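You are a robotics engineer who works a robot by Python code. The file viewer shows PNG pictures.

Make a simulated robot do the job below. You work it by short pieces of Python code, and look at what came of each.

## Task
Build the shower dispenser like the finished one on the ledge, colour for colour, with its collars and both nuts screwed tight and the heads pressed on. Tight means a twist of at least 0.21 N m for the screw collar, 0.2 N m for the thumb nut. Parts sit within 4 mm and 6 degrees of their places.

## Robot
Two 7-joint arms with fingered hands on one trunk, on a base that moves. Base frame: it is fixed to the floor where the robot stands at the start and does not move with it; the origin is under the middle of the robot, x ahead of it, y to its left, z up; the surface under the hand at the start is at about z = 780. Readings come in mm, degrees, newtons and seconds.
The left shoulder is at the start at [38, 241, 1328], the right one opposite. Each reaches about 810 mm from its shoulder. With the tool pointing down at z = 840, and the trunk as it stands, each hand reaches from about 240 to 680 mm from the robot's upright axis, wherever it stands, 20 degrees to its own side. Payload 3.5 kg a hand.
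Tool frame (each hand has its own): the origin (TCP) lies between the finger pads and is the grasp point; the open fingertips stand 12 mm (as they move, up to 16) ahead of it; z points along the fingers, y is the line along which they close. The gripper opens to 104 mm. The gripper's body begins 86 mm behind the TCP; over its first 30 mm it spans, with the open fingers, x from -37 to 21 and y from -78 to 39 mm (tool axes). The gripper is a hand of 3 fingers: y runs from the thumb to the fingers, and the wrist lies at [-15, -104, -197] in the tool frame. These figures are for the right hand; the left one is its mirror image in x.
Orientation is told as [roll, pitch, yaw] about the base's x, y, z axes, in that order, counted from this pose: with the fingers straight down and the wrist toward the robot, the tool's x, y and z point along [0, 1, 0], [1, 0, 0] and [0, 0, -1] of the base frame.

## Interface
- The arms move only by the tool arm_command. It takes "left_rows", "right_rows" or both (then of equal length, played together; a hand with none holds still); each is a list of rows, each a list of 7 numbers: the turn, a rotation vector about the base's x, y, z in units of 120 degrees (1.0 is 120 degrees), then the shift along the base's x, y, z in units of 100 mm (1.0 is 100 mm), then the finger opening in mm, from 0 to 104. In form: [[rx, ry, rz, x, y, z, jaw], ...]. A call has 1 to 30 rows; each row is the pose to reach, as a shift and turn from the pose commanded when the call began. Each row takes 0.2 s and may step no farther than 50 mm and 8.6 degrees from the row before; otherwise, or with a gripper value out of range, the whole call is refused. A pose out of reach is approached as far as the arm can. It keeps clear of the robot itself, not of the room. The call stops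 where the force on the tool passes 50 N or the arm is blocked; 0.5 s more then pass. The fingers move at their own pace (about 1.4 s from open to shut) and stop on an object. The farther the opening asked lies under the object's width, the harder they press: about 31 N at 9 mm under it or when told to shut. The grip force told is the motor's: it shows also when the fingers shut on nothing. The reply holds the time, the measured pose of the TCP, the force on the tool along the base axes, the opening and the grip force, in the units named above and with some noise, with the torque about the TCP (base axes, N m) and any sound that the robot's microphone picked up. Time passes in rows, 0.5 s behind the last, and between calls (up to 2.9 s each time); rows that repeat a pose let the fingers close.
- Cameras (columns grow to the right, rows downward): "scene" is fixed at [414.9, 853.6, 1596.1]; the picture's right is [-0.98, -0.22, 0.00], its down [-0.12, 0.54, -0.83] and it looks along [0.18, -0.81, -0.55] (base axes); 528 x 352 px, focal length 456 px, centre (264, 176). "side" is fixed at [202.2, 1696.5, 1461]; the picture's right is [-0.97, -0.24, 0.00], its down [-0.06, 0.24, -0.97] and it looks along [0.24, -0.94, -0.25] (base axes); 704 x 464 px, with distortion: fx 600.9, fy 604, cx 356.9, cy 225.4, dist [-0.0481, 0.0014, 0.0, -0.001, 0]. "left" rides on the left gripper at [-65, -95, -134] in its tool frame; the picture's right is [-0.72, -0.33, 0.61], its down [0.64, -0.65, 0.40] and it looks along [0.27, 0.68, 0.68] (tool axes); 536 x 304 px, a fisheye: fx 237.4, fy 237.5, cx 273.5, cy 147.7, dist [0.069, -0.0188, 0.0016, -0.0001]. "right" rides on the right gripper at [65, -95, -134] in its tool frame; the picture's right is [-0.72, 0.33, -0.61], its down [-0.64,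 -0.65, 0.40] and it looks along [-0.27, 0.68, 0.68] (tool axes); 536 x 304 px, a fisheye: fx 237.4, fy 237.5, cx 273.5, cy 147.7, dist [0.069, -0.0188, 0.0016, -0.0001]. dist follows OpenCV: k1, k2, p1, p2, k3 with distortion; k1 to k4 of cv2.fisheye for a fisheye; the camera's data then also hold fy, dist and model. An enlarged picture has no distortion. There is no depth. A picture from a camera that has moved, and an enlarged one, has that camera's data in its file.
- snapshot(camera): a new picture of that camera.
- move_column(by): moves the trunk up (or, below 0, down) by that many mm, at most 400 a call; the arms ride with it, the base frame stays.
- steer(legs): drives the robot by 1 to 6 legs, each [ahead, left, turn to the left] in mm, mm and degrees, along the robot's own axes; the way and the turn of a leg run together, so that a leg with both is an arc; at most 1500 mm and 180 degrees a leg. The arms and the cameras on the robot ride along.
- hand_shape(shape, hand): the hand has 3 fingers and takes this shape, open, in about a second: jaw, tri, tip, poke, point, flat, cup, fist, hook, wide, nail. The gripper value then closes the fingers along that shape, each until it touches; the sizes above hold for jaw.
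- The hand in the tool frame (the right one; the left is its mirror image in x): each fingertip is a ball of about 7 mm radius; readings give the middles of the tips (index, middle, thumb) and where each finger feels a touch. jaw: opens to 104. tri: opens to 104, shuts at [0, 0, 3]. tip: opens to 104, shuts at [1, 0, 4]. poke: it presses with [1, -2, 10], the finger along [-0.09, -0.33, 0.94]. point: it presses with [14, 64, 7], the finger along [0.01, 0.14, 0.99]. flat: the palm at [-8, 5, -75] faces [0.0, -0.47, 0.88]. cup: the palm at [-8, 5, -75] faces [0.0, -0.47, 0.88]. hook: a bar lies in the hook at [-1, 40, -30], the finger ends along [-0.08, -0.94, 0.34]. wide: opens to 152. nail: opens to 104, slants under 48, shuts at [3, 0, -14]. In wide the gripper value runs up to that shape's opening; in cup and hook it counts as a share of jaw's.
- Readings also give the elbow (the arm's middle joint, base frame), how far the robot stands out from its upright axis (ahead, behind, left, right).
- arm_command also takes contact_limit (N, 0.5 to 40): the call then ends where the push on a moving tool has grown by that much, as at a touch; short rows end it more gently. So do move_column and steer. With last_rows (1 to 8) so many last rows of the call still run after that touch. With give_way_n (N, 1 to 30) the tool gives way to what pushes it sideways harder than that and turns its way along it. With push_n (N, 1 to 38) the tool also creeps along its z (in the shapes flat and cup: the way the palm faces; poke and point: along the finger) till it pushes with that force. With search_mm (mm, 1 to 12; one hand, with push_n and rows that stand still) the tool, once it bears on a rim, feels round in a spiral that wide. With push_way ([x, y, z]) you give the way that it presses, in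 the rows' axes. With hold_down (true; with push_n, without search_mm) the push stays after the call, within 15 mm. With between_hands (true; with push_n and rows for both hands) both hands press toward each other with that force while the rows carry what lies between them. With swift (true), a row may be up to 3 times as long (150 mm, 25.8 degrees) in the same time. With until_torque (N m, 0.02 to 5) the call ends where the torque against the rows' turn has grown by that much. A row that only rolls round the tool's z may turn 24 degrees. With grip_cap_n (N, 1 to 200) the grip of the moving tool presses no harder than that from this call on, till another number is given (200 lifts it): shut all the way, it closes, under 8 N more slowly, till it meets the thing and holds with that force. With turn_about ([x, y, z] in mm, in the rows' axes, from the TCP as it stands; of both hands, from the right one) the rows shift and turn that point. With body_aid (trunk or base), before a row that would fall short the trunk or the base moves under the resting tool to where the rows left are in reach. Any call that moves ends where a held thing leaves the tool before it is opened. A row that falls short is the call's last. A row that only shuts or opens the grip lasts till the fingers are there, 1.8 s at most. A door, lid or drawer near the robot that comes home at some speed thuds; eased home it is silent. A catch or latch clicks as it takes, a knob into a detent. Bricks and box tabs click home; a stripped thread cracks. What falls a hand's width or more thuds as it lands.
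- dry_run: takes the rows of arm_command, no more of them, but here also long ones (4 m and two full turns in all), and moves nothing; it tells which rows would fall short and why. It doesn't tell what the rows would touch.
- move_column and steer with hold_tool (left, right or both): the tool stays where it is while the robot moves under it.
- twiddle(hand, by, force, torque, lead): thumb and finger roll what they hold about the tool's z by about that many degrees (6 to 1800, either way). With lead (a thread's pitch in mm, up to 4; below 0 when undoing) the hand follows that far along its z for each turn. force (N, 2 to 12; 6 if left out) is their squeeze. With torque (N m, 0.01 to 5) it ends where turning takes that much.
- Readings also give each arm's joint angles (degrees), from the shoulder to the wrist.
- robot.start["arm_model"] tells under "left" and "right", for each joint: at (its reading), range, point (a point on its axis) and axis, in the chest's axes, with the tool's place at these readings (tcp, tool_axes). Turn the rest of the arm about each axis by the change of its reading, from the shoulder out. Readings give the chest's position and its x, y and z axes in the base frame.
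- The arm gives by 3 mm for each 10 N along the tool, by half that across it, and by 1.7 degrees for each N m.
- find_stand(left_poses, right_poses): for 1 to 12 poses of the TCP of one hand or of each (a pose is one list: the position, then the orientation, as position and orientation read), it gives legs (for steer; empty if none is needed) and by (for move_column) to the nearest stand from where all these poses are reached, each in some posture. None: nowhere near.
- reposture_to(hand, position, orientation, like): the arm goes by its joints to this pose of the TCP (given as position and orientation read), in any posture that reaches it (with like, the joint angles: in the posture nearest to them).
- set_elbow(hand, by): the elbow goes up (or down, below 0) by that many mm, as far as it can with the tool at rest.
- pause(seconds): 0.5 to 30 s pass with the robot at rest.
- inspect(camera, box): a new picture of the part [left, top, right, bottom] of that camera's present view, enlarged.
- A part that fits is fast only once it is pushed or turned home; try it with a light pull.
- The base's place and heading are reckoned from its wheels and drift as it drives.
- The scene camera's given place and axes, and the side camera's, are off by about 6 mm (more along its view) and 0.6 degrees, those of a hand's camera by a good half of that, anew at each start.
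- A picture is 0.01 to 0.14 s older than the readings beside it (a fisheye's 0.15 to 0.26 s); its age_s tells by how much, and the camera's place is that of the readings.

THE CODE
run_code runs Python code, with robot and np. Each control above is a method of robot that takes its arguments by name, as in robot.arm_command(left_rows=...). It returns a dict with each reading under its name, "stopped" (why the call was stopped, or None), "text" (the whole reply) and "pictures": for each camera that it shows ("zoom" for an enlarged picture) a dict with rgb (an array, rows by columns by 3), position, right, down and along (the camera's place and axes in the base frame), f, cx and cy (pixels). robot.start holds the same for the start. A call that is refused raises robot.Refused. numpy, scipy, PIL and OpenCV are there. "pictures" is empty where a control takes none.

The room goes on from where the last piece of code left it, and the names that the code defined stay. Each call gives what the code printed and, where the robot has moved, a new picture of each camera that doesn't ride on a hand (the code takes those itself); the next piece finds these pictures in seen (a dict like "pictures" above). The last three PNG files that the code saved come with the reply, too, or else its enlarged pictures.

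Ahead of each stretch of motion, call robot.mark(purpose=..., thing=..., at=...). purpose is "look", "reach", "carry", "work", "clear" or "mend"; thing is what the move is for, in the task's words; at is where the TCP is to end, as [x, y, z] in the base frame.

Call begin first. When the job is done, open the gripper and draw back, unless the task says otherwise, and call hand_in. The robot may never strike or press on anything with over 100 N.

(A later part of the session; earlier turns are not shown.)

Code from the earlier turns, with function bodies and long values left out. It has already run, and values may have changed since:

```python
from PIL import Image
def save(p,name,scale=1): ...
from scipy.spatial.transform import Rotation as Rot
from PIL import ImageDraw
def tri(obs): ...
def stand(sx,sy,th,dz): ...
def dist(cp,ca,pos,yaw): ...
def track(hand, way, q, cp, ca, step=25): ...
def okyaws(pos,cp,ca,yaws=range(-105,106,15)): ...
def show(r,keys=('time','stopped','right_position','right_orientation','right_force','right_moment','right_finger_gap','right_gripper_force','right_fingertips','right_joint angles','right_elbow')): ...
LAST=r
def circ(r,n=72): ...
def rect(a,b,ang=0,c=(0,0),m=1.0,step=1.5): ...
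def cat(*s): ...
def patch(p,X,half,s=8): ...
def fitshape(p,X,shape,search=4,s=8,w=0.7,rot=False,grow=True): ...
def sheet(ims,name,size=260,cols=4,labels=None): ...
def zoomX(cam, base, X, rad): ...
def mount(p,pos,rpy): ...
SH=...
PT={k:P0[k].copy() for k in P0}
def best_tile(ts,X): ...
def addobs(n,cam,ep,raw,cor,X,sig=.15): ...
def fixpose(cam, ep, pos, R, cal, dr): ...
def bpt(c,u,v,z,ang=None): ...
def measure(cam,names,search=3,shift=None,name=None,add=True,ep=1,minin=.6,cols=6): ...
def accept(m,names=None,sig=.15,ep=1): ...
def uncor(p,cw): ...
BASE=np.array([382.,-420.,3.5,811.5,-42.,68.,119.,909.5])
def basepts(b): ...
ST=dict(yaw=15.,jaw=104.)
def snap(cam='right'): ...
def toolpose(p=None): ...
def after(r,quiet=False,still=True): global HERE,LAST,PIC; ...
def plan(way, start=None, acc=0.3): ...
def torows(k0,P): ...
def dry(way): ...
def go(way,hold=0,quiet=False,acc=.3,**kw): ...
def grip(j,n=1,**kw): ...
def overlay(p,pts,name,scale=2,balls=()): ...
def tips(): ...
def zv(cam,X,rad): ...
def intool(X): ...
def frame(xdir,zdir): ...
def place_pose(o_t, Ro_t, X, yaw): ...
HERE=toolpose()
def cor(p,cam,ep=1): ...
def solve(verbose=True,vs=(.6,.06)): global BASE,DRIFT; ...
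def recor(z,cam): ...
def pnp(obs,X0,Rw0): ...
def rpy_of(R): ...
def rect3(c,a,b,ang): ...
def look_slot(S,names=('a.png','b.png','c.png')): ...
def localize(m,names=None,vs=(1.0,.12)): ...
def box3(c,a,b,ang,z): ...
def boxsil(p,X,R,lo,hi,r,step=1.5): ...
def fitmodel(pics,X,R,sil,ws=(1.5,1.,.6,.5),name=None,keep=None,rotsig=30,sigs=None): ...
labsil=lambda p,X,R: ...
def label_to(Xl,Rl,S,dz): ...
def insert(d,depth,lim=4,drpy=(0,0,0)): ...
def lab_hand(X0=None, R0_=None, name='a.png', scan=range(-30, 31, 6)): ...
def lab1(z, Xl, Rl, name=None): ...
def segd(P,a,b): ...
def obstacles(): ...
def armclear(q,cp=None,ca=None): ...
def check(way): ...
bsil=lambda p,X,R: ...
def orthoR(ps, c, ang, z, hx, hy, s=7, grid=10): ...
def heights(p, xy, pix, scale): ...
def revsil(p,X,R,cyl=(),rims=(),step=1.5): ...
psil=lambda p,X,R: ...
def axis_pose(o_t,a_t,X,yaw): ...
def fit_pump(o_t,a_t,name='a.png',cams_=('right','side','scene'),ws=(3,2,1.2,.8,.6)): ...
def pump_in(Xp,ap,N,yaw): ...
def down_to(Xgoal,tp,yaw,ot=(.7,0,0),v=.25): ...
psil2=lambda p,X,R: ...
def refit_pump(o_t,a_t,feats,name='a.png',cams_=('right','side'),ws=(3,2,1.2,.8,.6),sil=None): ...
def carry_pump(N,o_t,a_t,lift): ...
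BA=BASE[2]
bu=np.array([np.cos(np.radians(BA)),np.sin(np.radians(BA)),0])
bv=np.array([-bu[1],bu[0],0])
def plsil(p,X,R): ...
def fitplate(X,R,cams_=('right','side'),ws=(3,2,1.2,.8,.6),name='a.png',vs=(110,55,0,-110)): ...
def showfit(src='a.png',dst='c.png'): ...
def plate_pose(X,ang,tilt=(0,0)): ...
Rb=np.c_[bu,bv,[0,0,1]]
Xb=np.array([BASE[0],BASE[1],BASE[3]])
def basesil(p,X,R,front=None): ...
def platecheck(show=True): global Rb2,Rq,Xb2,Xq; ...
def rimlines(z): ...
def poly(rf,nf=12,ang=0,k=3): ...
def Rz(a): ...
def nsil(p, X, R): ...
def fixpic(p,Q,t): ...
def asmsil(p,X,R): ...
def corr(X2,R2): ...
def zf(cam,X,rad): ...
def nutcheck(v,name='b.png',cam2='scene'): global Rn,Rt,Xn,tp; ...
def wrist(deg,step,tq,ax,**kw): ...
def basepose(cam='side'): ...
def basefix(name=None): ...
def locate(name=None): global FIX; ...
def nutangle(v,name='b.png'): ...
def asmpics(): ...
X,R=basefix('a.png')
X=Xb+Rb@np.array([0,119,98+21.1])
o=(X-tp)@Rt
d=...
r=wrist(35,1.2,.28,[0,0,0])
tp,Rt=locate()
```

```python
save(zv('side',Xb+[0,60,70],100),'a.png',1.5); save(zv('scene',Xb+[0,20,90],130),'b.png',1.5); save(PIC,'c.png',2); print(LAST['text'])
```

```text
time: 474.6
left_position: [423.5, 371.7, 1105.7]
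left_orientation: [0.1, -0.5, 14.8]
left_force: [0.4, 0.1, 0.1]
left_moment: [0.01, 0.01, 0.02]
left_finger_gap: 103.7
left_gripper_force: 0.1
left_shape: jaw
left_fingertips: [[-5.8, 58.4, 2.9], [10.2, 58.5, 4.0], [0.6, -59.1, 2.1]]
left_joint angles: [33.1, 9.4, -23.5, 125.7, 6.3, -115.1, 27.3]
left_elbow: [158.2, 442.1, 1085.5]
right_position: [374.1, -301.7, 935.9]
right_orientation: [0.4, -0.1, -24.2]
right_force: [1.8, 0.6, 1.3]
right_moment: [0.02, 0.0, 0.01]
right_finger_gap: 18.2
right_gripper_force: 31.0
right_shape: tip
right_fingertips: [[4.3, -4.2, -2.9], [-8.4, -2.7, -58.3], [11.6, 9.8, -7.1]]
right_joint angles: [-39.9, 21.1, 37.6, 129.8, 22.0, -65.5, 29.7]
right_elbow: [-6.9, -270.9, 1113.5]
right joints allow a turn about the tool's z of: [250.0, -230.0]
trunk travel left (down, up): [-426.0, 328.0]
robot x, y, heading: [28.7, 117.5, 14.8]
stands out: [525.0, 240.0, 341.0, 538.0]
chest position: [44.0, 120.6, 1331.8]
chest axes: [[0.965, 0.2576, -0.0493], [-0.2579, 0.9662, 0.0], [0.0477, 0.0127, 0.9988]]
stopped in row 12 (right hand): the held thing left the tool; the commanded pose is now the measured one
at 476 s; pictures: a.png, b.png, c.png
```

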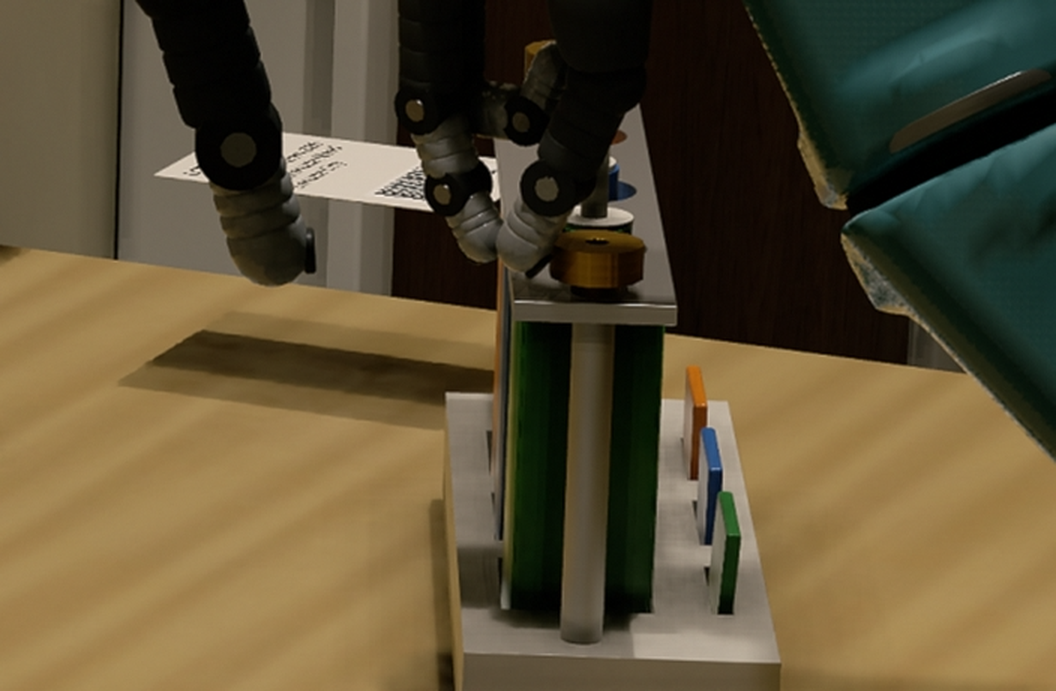

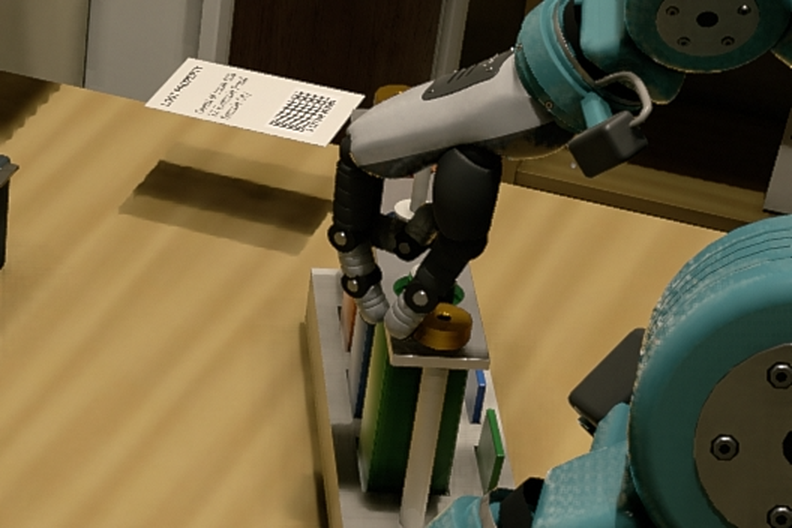

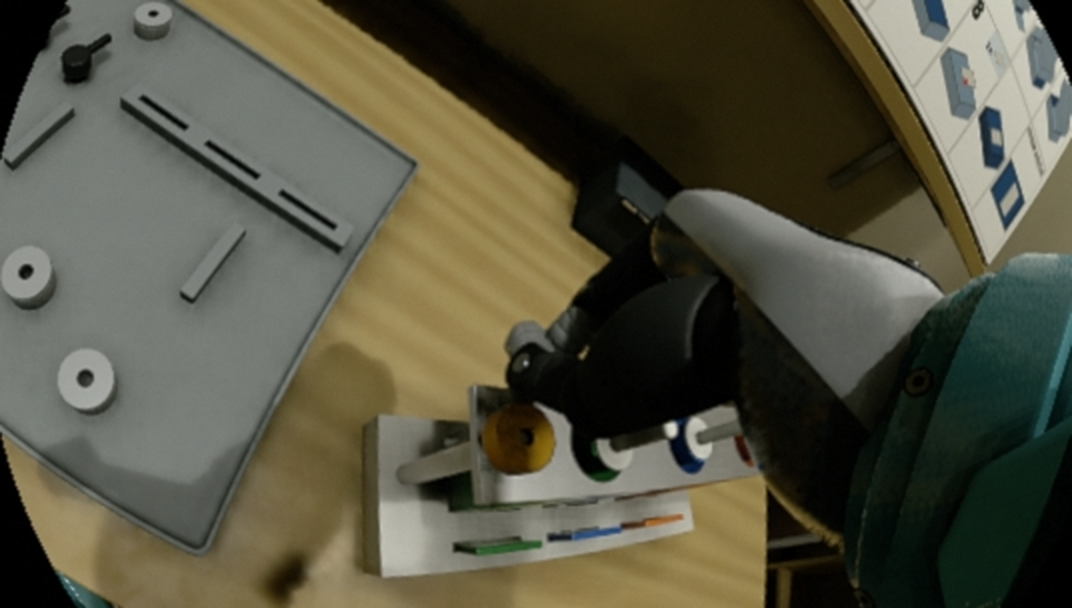

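```python
pa=zv('side',Xb+[0,60,70],100); pb=zv('scene',Xb+[0,20,90],130)
n1t=tri([(pa,598/1.5,240/1.5),(pb,443/1.5,317/1.5),(PIC,528/2,437/2)]); print(n1t)
best=None
for ang in (6,8,10,12,14):
    R0_=Rz(ang); X0=n1t[0]-R0_@np.array([0,119,119.2]); X0[2]=813.29
    ps=[zv('side',X0+[0,60,70],70),zv('scene',X0+[0,0,100],110)]+[zv('right',X0+R0_@np.array(q,float),46) for q in ([0,119,100],[0,50,100],[-25,90,25],[-30,20,10])]
    X,R=fitmodel(ps,X0,R0_,asmsil,ws=(4,3,2,1.5,1.,.6),rotsig=.5); print(ang,X,Rot.from_matrix(R).as_euler('xyz',degrees=True))
```

```text
(array([ 355.09, -302.89,  932.57]), array([0.6, 0.4, 0.3]))
inliers [(207, 265), (91, 146), (118, 129), (60, 76), (100, 106), (38, 47)]
6 [ 369.49 -419.57  813.25] [0.31 0.02 7.17]
inliers [(196, 257), (90, 144), (120, 130), (58, 76), (99, 106), (40, 50)]
8 [ 369.51 -419.68  813.19] [0.28 0.02 7.17]
inliers [(134, 166), (96, 132), (85, 106), (10, 25), (85, 99), (10, 20)]
10 [ 375.36 -418.97  813.52] [ 0.13  0.06 10.02]
inliers [(133, 164), (94, 139), (88, 104), (38, 52), (87, 95), (11, 22)]
12 [ 377.82 -417.85  812.09] [ 0.65  0.16 11.33]
inliers [(134, 180), (99, 144), (90, 99), (24, 37), (83, 90), (12, 22)]
14 [ 385.07 -416.92  813.85] [-0.07  0.12 14.81]
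at 476 s; pictures: 1634_zoom.png, 1636_zoom.png, 1638_zoom.png
```

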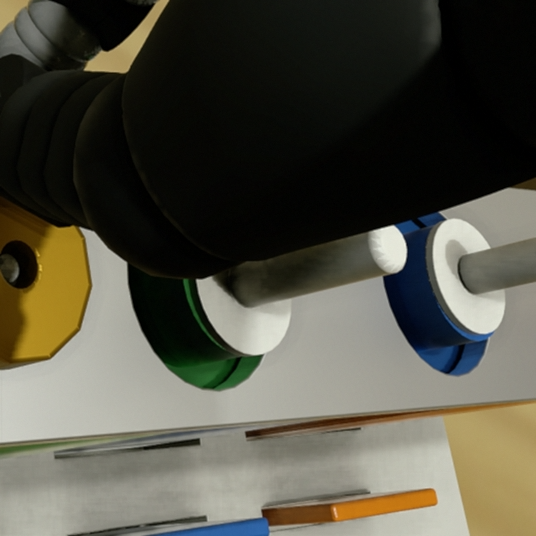

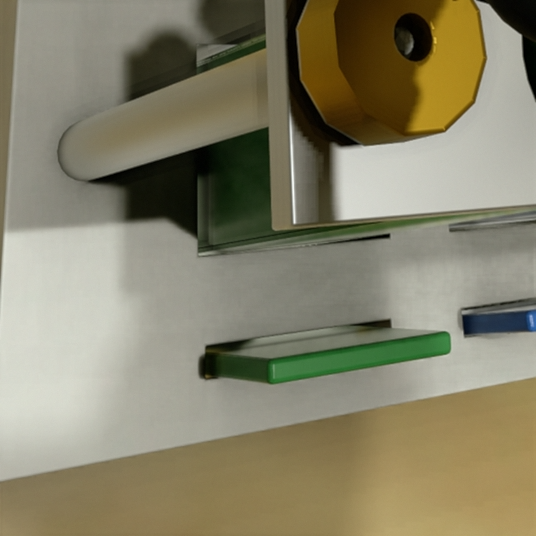

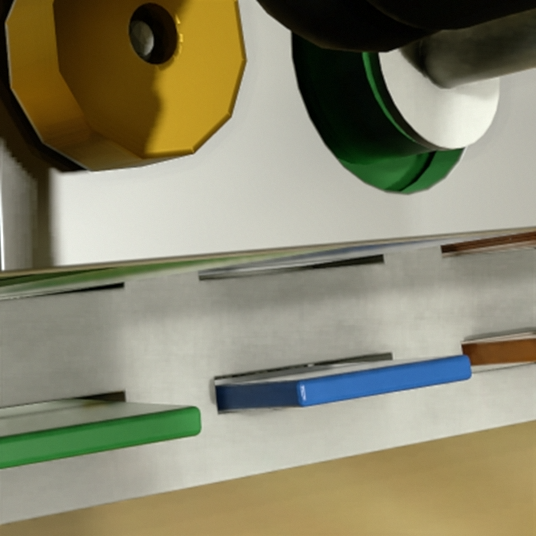

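```python
def setbase(X,ang):
    global Xb,Rb,BA,bu,bv
    old=(Xb.copy(),Rb.copy()); Xb=np.array([X[0],X[1],813.29]); BA=ang; Rb=Rz(ang); bu,bv=Rb[:,0],Rb[:,1]
    for k in ('K1','K2','K3','S1','S2','S3','T1','T2','N1','N2','N3'):
        PT[k]=Xb+Rb@(old[1].T@(PT[k]-old[0]))
        Q=(Rb@old[1].T)[:2,:2]; SH[k]=(SH[k][0]@Q.T,SH[k][1]@Q.T)
    BASE[0],BASE[1],BASE[2]=Xb[0],Xb[1],ang
setbase([369.5,-419.6],7.17)
tp,Rt=locate('b.png'); showfit('b.png','c.png')
X=PT['T1']+[0,0,21.1]
for a in (0,10,20):
    pn=[zf('right',X-[0,0,5],22),zv('side',X-[0,0,5],26)]; Xn,Rn=fitmodel(pn,X,Rz(a),nsil,ws=(1.5,1.,.6,.5,.5),rotsig=10,name='a.png'); print(a,Rot.from_matrix(Rn).as_euler('xyz',degrees=True),(Xn-X)@Rb)
print('nut in tool',(X-tp)@Rt,'stem top in tool',(PT['N1']+[0,0,34]-tp)@Rt)
```

```text
inliers [(102, 140), (28, 91), (86, 109), (41, 62), (92, 117)]
inliers [(120, 129), (59, 71), (97, 99), (61, 67), (100, 105)]
true TCP minus told [-0.18  0.67 -0.23] turn [-0.01  0.    0.01]
inliers [(69, 76), (73, 76)]
0 [-0.17 -0.14  9.58] [0.   0.74 0.29]
inliers [(69, 73), (73, 77)]
10 [-0.18 -0.16  9.51] [-0.    0.74  0.28]
inliers [(74, 75), (70, 74)]
20 [-0.24 -0.2   9.83] [0.   0.74 0.29]
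nut in tool [ -6.85 -18.24   2.86] stem top in tool [-50.1    9.16 -23.56]
at 476 s; pictures: c.png, a.png
```

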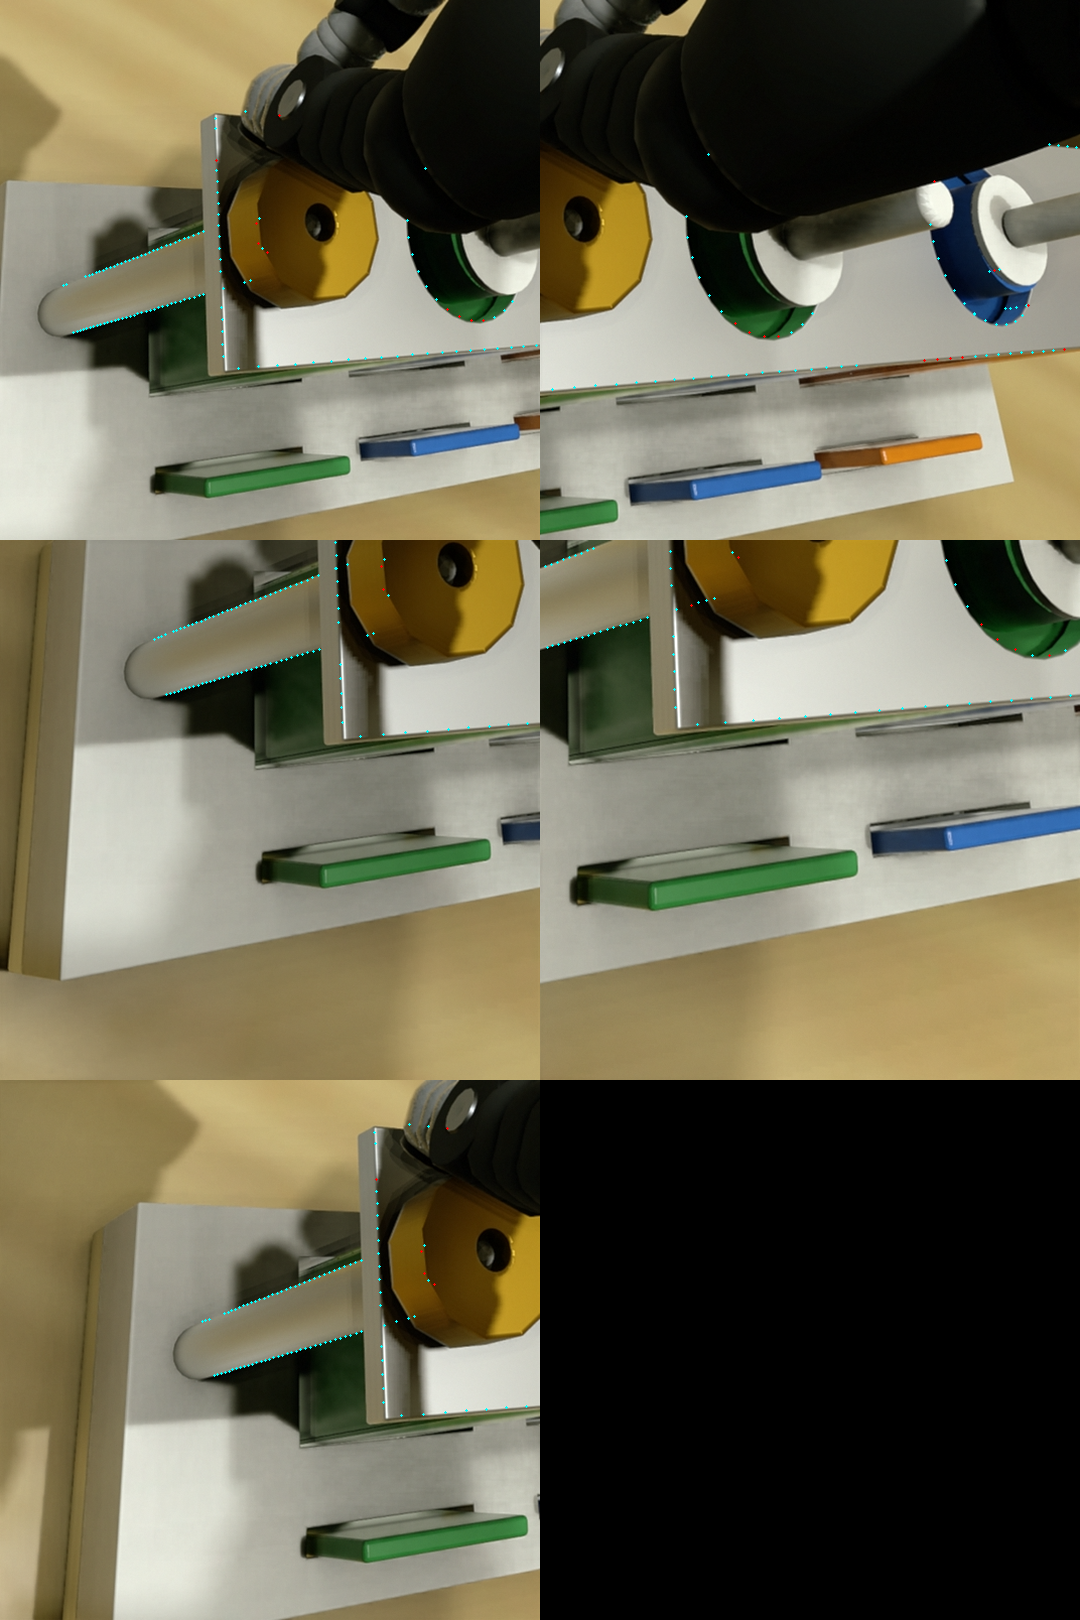

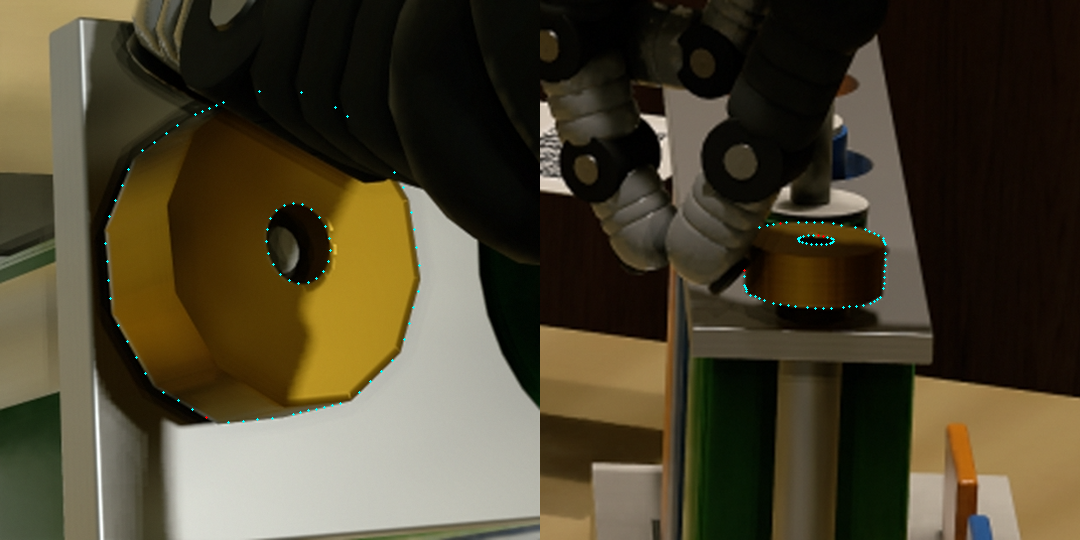

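```python
robot.mark(purpose='mend',thing='thumb nut',at=[float(X[0]),float(X[1]),934.])
way=[dict(d=[0,0,18],v=.3,r=5),dict(p=[X[0],X[1],968],rpy=[0,0,22],v=.8)]
if check(way): go(way,hold=1,quiet=True)
r=robot.hand_shape(shape='tri',hand='right'); ST['jaw']=104.; after(r)
tp,Rt=locate(); p=HERE[0]+(X+[0,0,17]-tp)
go([dict(p=p,jaw=38,v=.6)],hold=4)
tp,Rt=locate(); print('nut in tool',(X-tp)@Rt); save(zv('right',X+[0,0,8],45),'a.png',1.3); save(zv('side',X+[0,0,12],40),'b.png',1.3)
```

```text
10 rows; arm clearance 163, lowest elbow 1116; every row is in reach
t 479.6 stopped: None | pos [ 353.88 -301.79  967.31] rpy [-0.12 -0.16 22.05] read [354.1, -300.1, 967.8] F [-0.1, 0.3, 0.0] M [-0.03, 0.0, -0.01] gap 94.1 grip 0.1
    right_fingertips: [[7.4, 55.1, 3.5], [-8.7, 54.6, 4.4], [-0.2, -49.8, 4.0]] | right_joint angles: [-49.7, 29.2, 51.3, 123.0, 70.7, -60.5, -28.9]
inliers [(78, 141), (68, 126), (121, 150), (73, 84), (78, 130)]
inliers [(87, 105), (73, 93), (129, 132), (84, 87), (87, 96)]
true TCP minus told [-0.62  2.33  1.43] turn [-0.    0.01 -0.09]
t 482.6 stopped: None | pos [ 355.11 -303.81  949.46] rpy [-0.17 -0.16 22.04] read [354.7, -303.3, 949.1] F [0.7, -0.2, 0.3] M [0.04, -0.02, -0.02] gap 37.7 grip 0.1
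    right_mean force: [0.18, 0.08, 0.06] | right_fingertips: [[9.6, 26.0, 4.4], [-8.8, 26.3, 3.7], [1.1, -28.0, 3.5]] | right_joint angles: [-48.5, 28.8, 48.6, 120.1, 69.8, -58.5, -31.1] | right joints allow a turn about the tool's z of: [310.0, -190.0]
inliers [(89, 159), (93, 142), (112, 147), (79, 85), (80, 140)]
inliers [(98, 112), (100, 117), (118, 123), (86, 89), (89, 98)]
true TCP minus told [ 0.27  2.14 -0.95] turn [-0.01  0.16 -0.13]
nut in tool [ 0.44 -0.63 16.12]
at 483 s; pictures: scene, side, a.png, b.png
```

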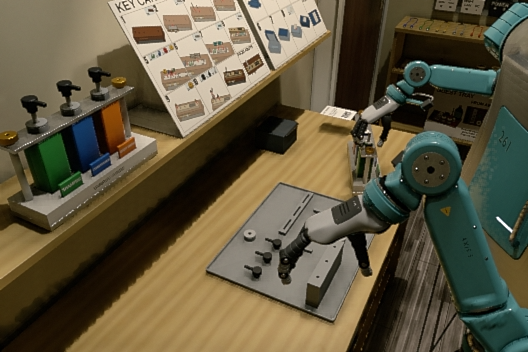

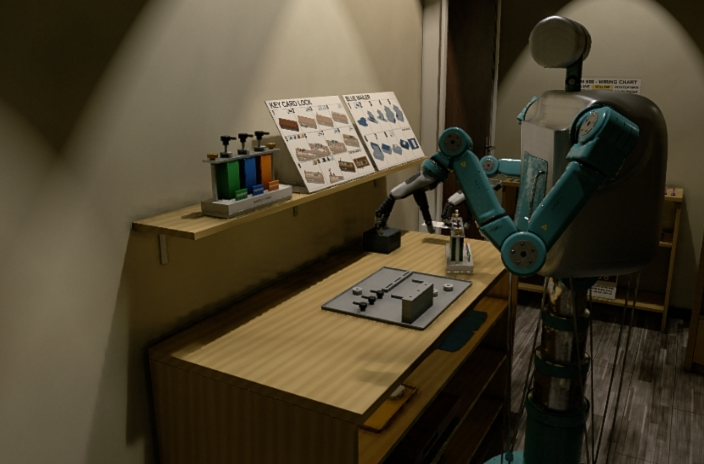

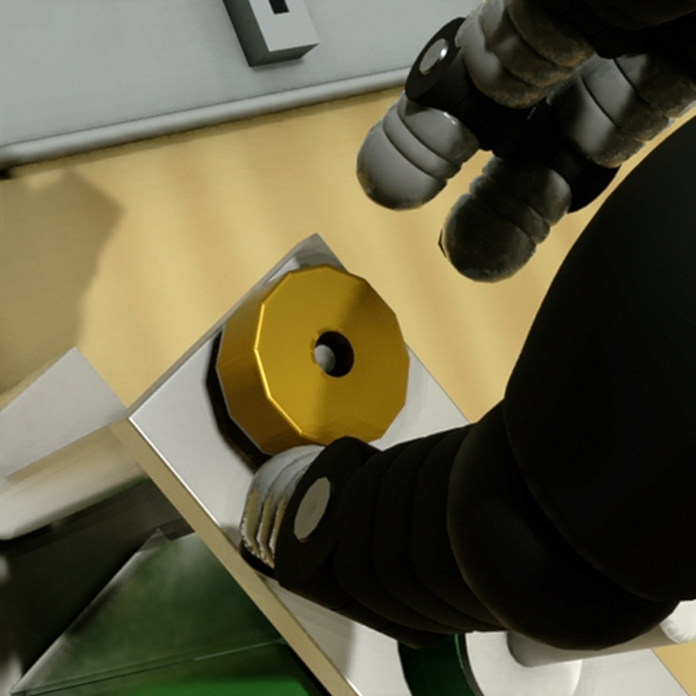

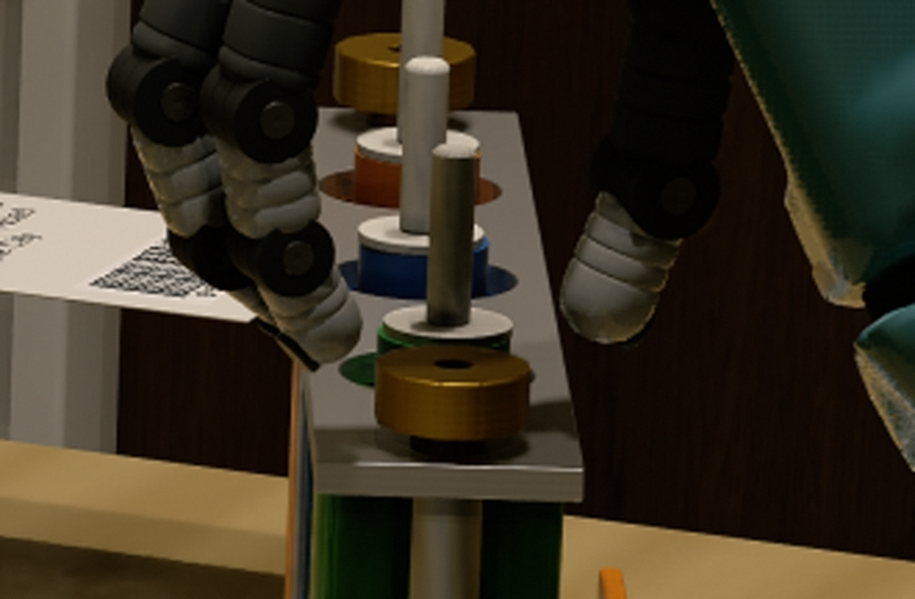

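```python
X=PT['T1']+[0,0,21.1]
o=(X-tp)@Rt; d=Rt@(o-np.array([.4,.3,2.0]))
go([dict(p=HERE[0]+d,jaw=32,v=.15)],hold=1,quiet=True)
tp,Rt=locate(); o=(X-tp)@Rt; d=Rt@(o-np.array([.4,.3,2.0])); print(o,d)
if np.linalg.norm(d)>2: d*=2/np.linalg.norm(d)
r=robot.arm_command(right_rows=[[0,0,0,*(d/100),26]]+[[0,0,0,*(d/100),0]]*4,grip_cap_n=25); ST['jaw']=0.; after(r)
tp,Rt=locate(); print('nut in tool',(X-tp)@Rt); save(zv('right',X,35),'a.png',1.3)
```

```text
inliers [(69, 156), (92, 137), (103, 149), (75, 82), (69, 142)]
inliers [(87, 103), (101, 120), (113, 119), (84, 86), (82, 94)]
true TCP minus told [0.67 2.17 1.22] turn [-0.01  0.02 -0.01]
[-0.56  1.32  2.42] [ 1.31 -0.51 -0.42]
t 485.3 stopped: None | pos [ 354.67 -303.94  932.55] rpy [-0.07 -0.03 22.08] read [356.0, -304.9, 933.9] F [-0.1, -2.8, -0.6] M [0.0, 0.03, -0.01] gap 20.8 grip 18.3
    right_mean force: [0.24, -0.77, 0.31] | right_fingertips: [[9.3, 17.3, 3.5], [-8.8, 13.5, 3.1], [-0.5, -17.9, 2.7]] | right_touch: [[7.2, 11.6, 3.4], [-6.4, 10.0, 2.9], [1.3, -12.8, 2.1]] | right_joint angles: [-47.5, 28.4, 46.5, 117.8, 69.2, -56.8, -33.0] | right joints allow a turn about the tool's z of: [90.0, -190.0]
inliers [(81, 165), (89, 143), (113, 153), (76, 82), (79, 143)]
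inliers [(93, 112), (95, 125), (122, 126), (83, 85), (92, 101)]
true TCP minus told [0.68 1.06 0.73] turn [-0.    0.09 -0.01]
nut in tool [ 1.52 -0.14  0.88]
at 485 s; pictures: scene, side, a.png
```

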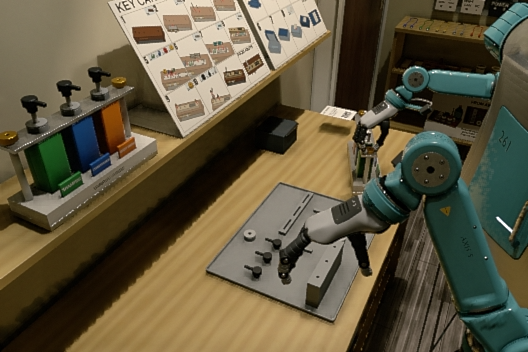

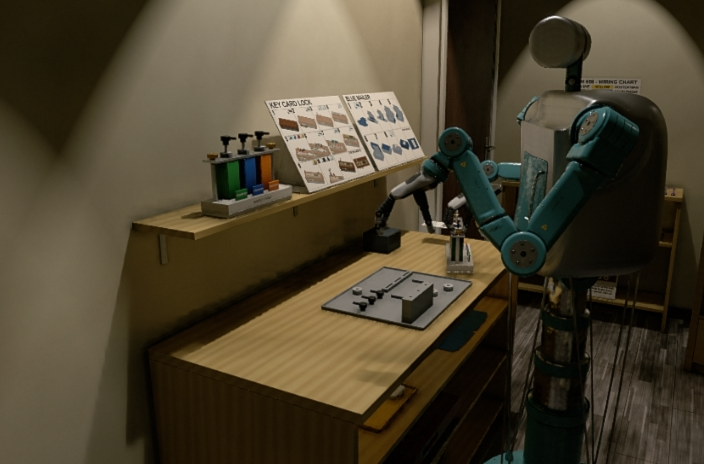

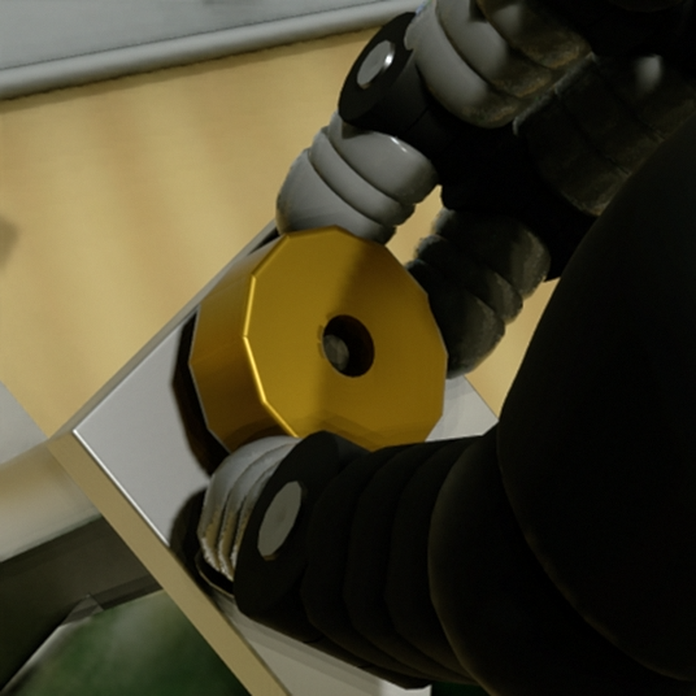

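```python
def nutfit(k,a,cam2='side',name='a.png'):
    X=PT[k]+[0,0,21.1]; pn=[zf('right',X-[0,0,5],22),zv(cam2,X-[0,0,5],26)]; Xn,Rn=fitmodel(pn,X,Rz(a),nsil,ws=(1.5,1.,.6,.5,.5),rotsig=10,name=name)
    e=Rot.from_matrix(Rn).as_euler('xyz',degrees=True); print('nut',e,(Xn-X)@Rb,'in tool',(Xn-tp)@Rt); return e[2]
a0=nutfit('T1',9.6)
r=wrist(24,1.0,.28,(X-tp)*[.5,.5,0])
tp,Rt=locate(); a1=nutfit('T1',a0-8)
```

```text
inliers [(72, 75), (60, 65)]
nut [-0.37  0.26 11.02] [0.01 0.22 0.13] in tool [ 1.72 -0.08  0.75]
t 492.2 stopped: None | pos [ 355.21 -305.37  932.65] rpy [-0.11  0.06 -1.46] read [353.9, -303.7, 935.0] F [-1.3, -2.8, -0.2] M [-0.02, -0.01, 0.12] gap 16.8 grip 25.0
    right_fingertips: [[9.5, 15.9, 3.0], [-8.3, 13.4, 4.7], [-1.0, -18.2, 2.0]] | right_touch: [[9.2, 12.3, 2.8], [-4.9, 10.4, 3.8], [0.8, -13.2, 2.1]] | right_joint angles: [-42.4, 18.2, 45.7, 125.9, 45.4, -60.0, -6.1] | right joints allow a turn about the tool's z of: [60.0, -210.0]
turned 23.537099939914576
inliers [(100, 165), (71, 132), (100, 132), (100, 111), (97, 146)]
inliers [(131, 144), (93, 123), (117, 128), (109, 113), (110, 124)]
true TCP minus told [-0.2   2.36 -0.05] turn [-0.24 -0.   -0.01]
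inliers [(64, 68), (56, 63)]
nut [-0.3   1.    9.87] [-0.29  0.9   0.34] in tool [ 2.31 -0.82 -0.14]
at 492 s; pictures: scene, side, a.png
```

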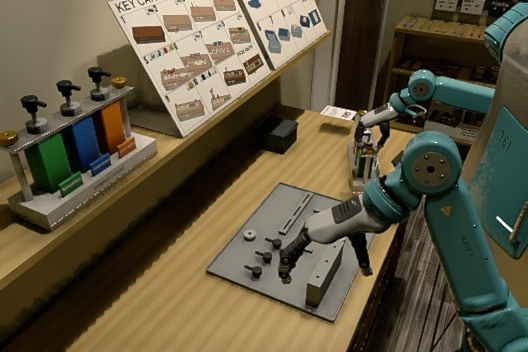

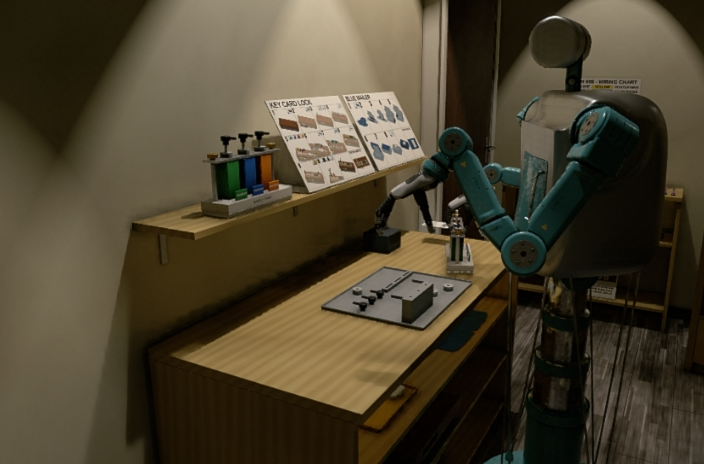

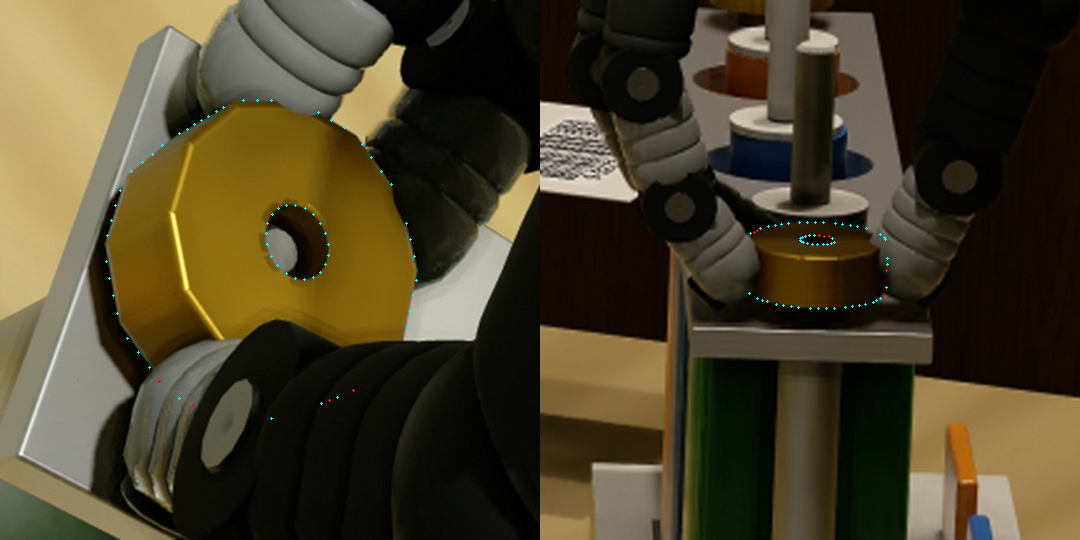

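```python
r=wrist(10,2.0,.17,(X-tp)*[.5,.5,0],grip_cap_n=200)
tp,Rt=locate(); a2=nutfit('T1',a1-5); save(zf('right',X,10),'b.png',1.2)
```

```text
t 493.5 stopped: None | pos [ 353.9  -306.2   933.64] rpy [ -0.49   0.02 -11.63] read [355.0, -305.5, 933.2] F [-1.2, -4.8, 0.0] M [0.01, -0.06, 0.15] gap 15.9 grip 31.4
    right_fingertips: [[9.9, 15.2, 3.3], [-7.3, 12.3, 3.0], [-1.8, -17.4, 2.7]] | right_touch: [[8.0, 12.7, 3.1], [-6.1, 8.4, 3.1], [0.0, -12.6, 2.2]] | right_joint angles: [-38.9, 13.4, 45.2, 128.9, 34.6, -63.8, 3.3] | right joints allow a turn about the tool's z of: [50.0, -220.0]
turned 10.173012817850376
inliers [(105, 186), (83, 154), (87, 137), (56, 120), (98, 146)]
inliers [(126, 140), (114, 134), (122, 136), (91, 118), (112, 122)]
true TCP minus told [ 0.62  1.33 -1.24] turn [-0.16  0.01  1.56]
inliers [(64, 69), (58, 66)]
nut [-0.06  2.69  8.29] [-0.39  1.05  0.43] in tool [ 4.19 -1.14 -0.47]
at 493 s; pictures: scene, side, a.png, b.png
```

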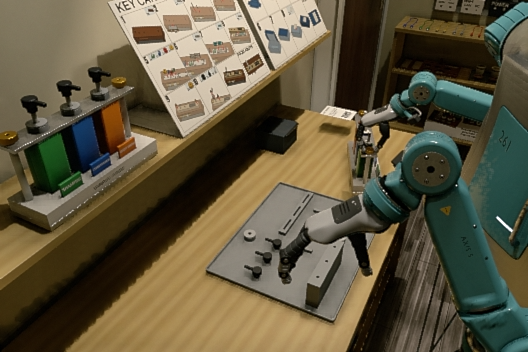

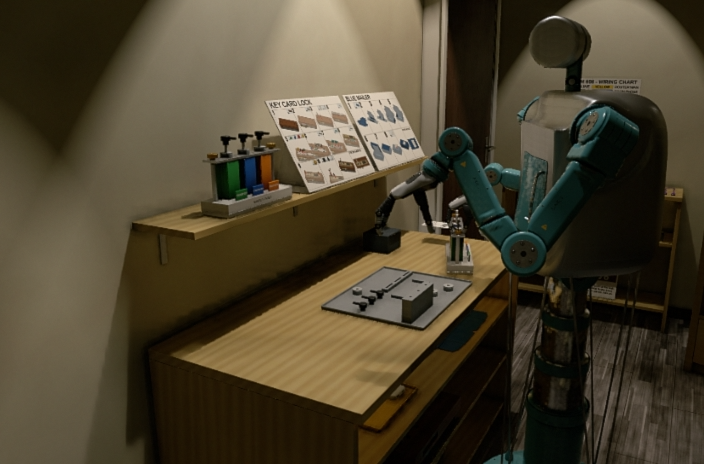

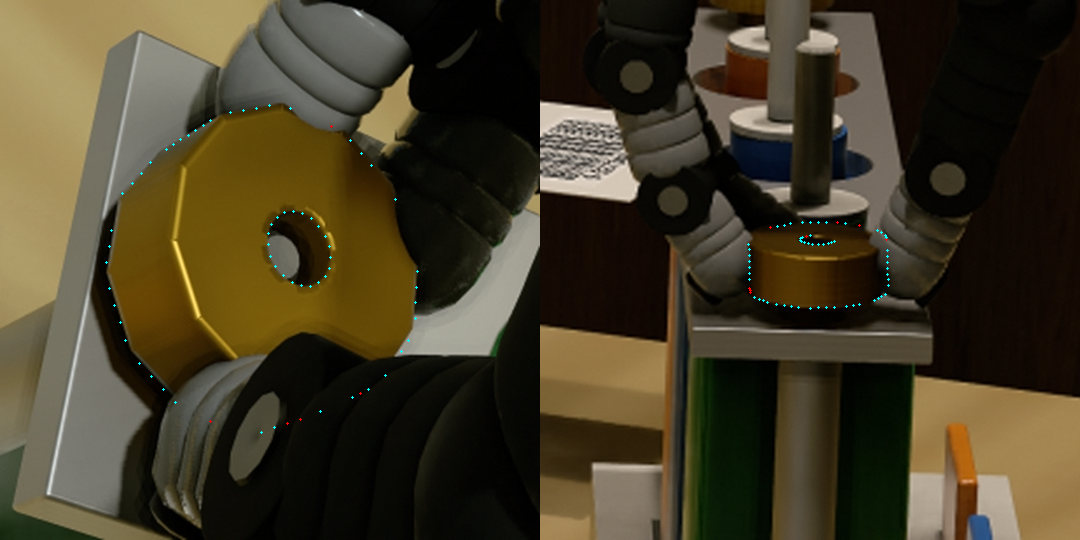

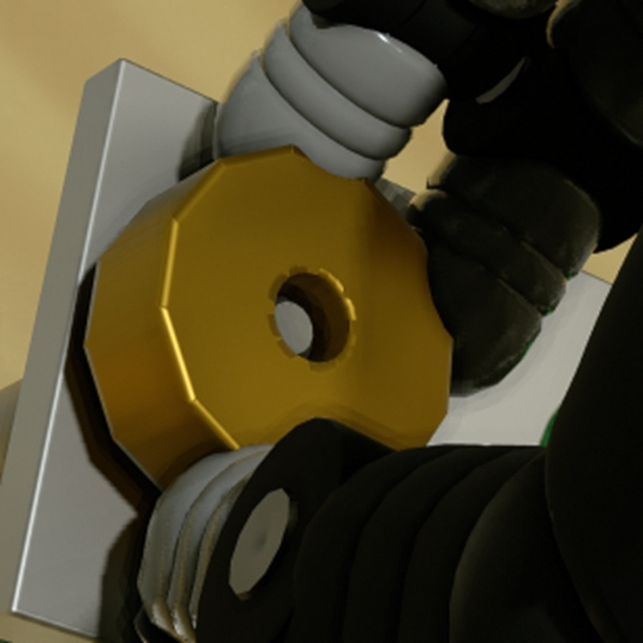

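```python
grip(31,1)
go([dict(p=HERE[0]+[0,0,1.5],rpy=[0,0,30],v=.9)],quiet=True,acc=.5,hold=3)
tp,Rt=locate(); a0=nutfit('T1',9); o=(X-tp)@Rt; d=Rt@(o-np.array([.4,.3,2.0])); print(o,d,LAST['right_joint angles'])
```

```text
t 495.8 stopped: None | pos [ 354.06 -306.83  933.27] rpy [ -0.41  -0.17 -11.51] read [354.8, -305.9, 933.0] F [-0.8, 0.7, 0.0] M [0.0, 0.01, -0.02] gap 31.1 grip 0.1
    right_mean force: [-0.43, -0.62, 0.06] | right_fingertips: [[9.6, 22.5, 4.4], [-7.7, 21.9, 4.0], [0.6, -24.6, 3.2]] | right_joint angles: [-39.1, 13.4, 45.3, 128.6, 35.0, -63.4, 3.0] | right joints allow a turn about the tool's z of: [50.0, -220.0]
inliers [(72, 147), (82, 118), (87, 120), (62, 68), (78, 131)]
inliers [(91, 109), (88, 103), (107, 111), (69, 72), (94, 109)]
true TCP minus told [ 0.92  2.15 -0.79] turn [-0.19 -0.01  0.  ]
inliers [(68, 72), (70, 72)]
nut [-0.3  -0.25  8.19] [-0.03  0.42  0.2 ] in tool [ 2.09 -0.02  3.03]
[ 1.69 -0.15  3.23] [-1.03  0.91 -1.23] [-49.2, 32.6, 46.4, 115.1, 76.5, -57.1, -40.8]
at 498 s; pictures: scene, side, a.png
```

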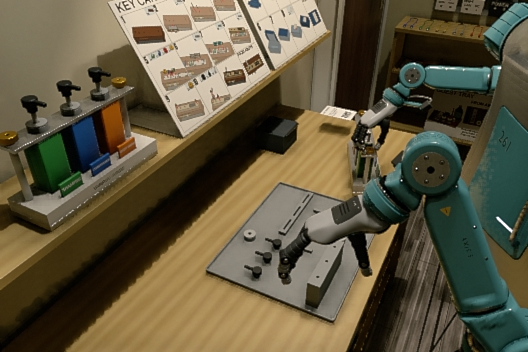

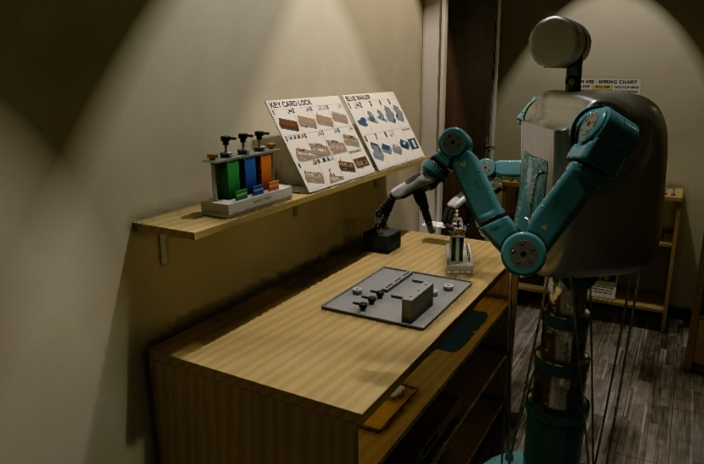

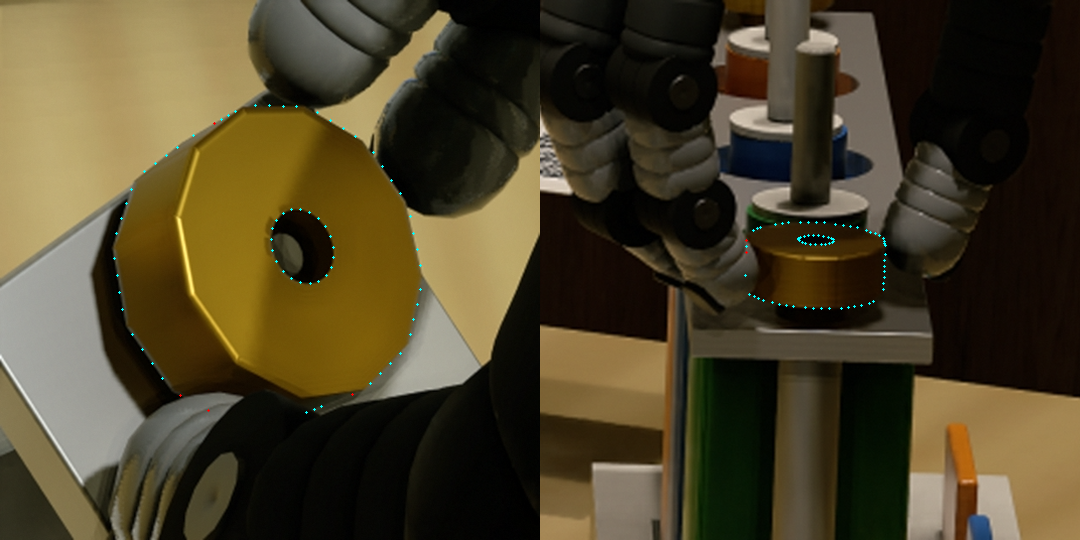

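```python
d=Rt@np.array([1.3,-.3,.4])
r=robot.arm_command(right_rows=[[0,0,0,*(d/100),26]]+[[0,0,0,*(d/100),0]]*4); ST['jaw']=0.; after(r)
assert np.linalg.norm(r['right_force'])<6
r=wrist(28,7,.27,[0,0,0])
tp,Rt=locate(); a1=nutfit('T1',a0-12)
```

```text
t 499.5 stopped: None | pos [ 354.55 -303.13  935.32] rpy [ 0.18  0.06 29.27] read [354.3, -303.1, 936.2] F [-1.4, -1.0, 0.3] M [0.0, 0.01, 0.04] gap 19.1 grip 21.8
    right_mean force: [0.36, -0.48, 0.23] | right_fingertips: [[9.5, 16.9, 3.8], [-9.9, 15.8, 3.3], [0.7, -16.6, 1.7]] | right_touch: [[7.4, 12.9, 4.0], [-6.1, 12.5, 4.2], [-0.1, -11.7, 2.1]] | right_joint angles: [-49.4, 32.3, 46.4, 115.3, 76.5, -57.0, -40.9] | right joints allow a turn about the tool's z of: [110.0, -180.0]
t 500.7 stopped: None | pos [ 355.33 -304.45  936.27] rpy [ 0.37 -0.1   1.7 ] read [354.4, -302.6, 935.8] F [-1.4, -1.9, 0.9] M [0.02, -0.11, 0.18] gap 16.1 grip 31.4
    right_fingertips: [[12.0, 13.5, 3.1], [-8.9, 15.6, 2.4], [-7.3, -15.8, 1.0]] | right_touch: [[8.5, 10.8, 3.3], [-6.9, 11.4, 4.4], [-5.1, -11.4, 0.7]] | right_joint angles: [-45.2, 21.0, 45.5, 125.1, 49.5, -57.4, -7.7] | right joints allow a turn about the tool's z of: [70.0, -210.0]
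turned 27.56046433305153
inliers [(105, 165), (79, 106), (113, 130), (106, 110), (82, 137)]
inliers [(118, 129), (93, 105), (123, 126), (110, 112), (89, 109)]
true TCP minus told [-0.39  2.72 -1.76] turn [-0.01  0.16  1.53]
inliers [(66, 69), (63, 64)]
nut [-0.17  0.39  6.88] [-0.02  0.32  0.15] in tool [ 0.53 -0.32  1.98]
at 501 s; pictures: scene, side, a.png
```

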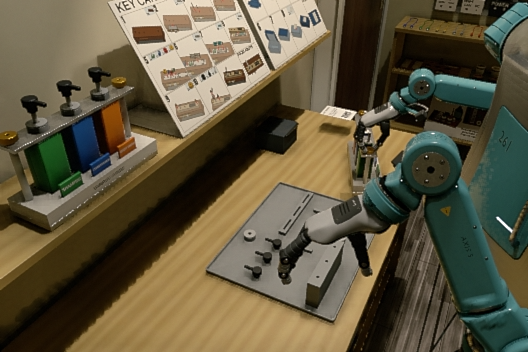

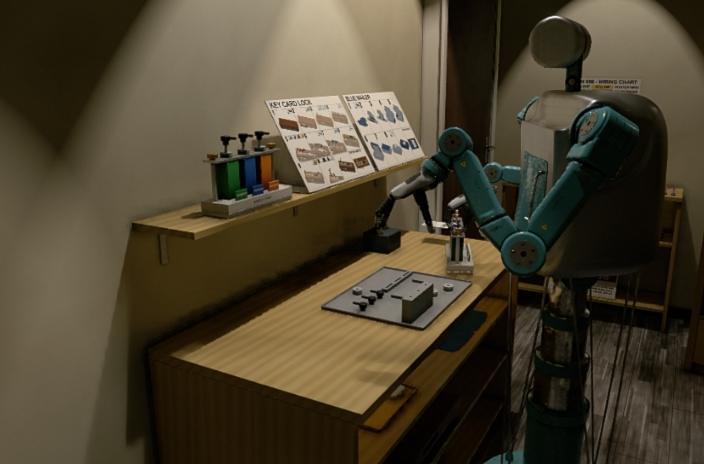

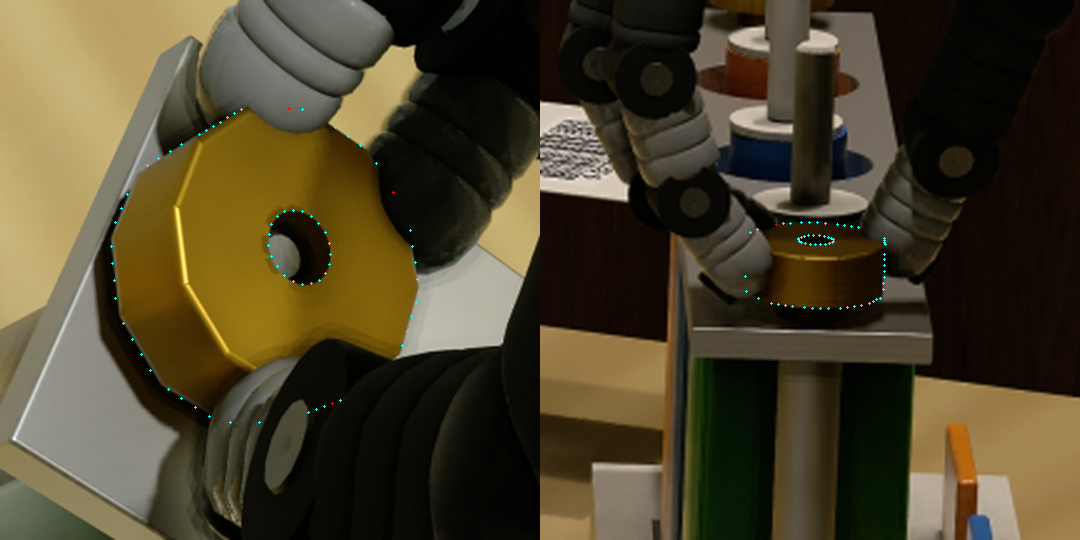

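```python
grip(32,1)
tp,Rt=locate(); a1=nutfit('T1',7)
z=zf('right',X,8); im,M=patch(z,X+[0,.3,.15],7,40); im=np.clip((im-im.min())/(np.percentile(im,99.5)-im.min()),0,1)**.8*255
I=Image.fromarray(im.astype(np.uint8)); d=ImageDraw.Draw(I); c=im.shape[0]/2
for a in np.arange(8)*45+a1: 
    d.line([c-200*np.sin(np.radians(a)),c-200*np.cos(np.radians(a)),c-260*np.sin(np.radians(a)),c-260*np.cos(np.radians(a))],fill=(0,255,255))
I.save('b.png')
```

```text
t 502.1 stopped: None | pos [ 355.15 -304.12  934.94] rpy [0.33 0.07 1.54] read [355.0, -302.8, 935.4] F [0.1, -0.1, 0.8] M [0.0, -0.01, 0.01] gap 32.8 grip 0.1
    right_mean force: [-0.53, -0.59, 0.07] | right_fingertips: [[9.1, 22.7, 4.7], [-9.1, 23.5, 4.4], [-1.2, -23.9, 3.0]] | right_joint angles: [-45.1, 21.0, 45.5, 125.2, 49.2, -57.7, -7.4] | right joints allow a turn about the tool's z of: [70.0, -210.0]
inliers [(95, 151), (70, 98), (105, 123), (100, 108), (91, 133)]
inliers [(117, 132), (85, 102), (116, 123), (106, 107), (104, 116)]
true TCP minus told [-0.77  2.64 -0.27] turn [-0.19 -0.08 -0.09]
inliers [(69, 76), (74, 79)]
nut [-0.33 -0.6   7.29] [-0.24  0.79  0.24] in tool [ 0.71 -0.06  2.03]
at 502 s; pictures: scene, side, a.png, b.png
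```

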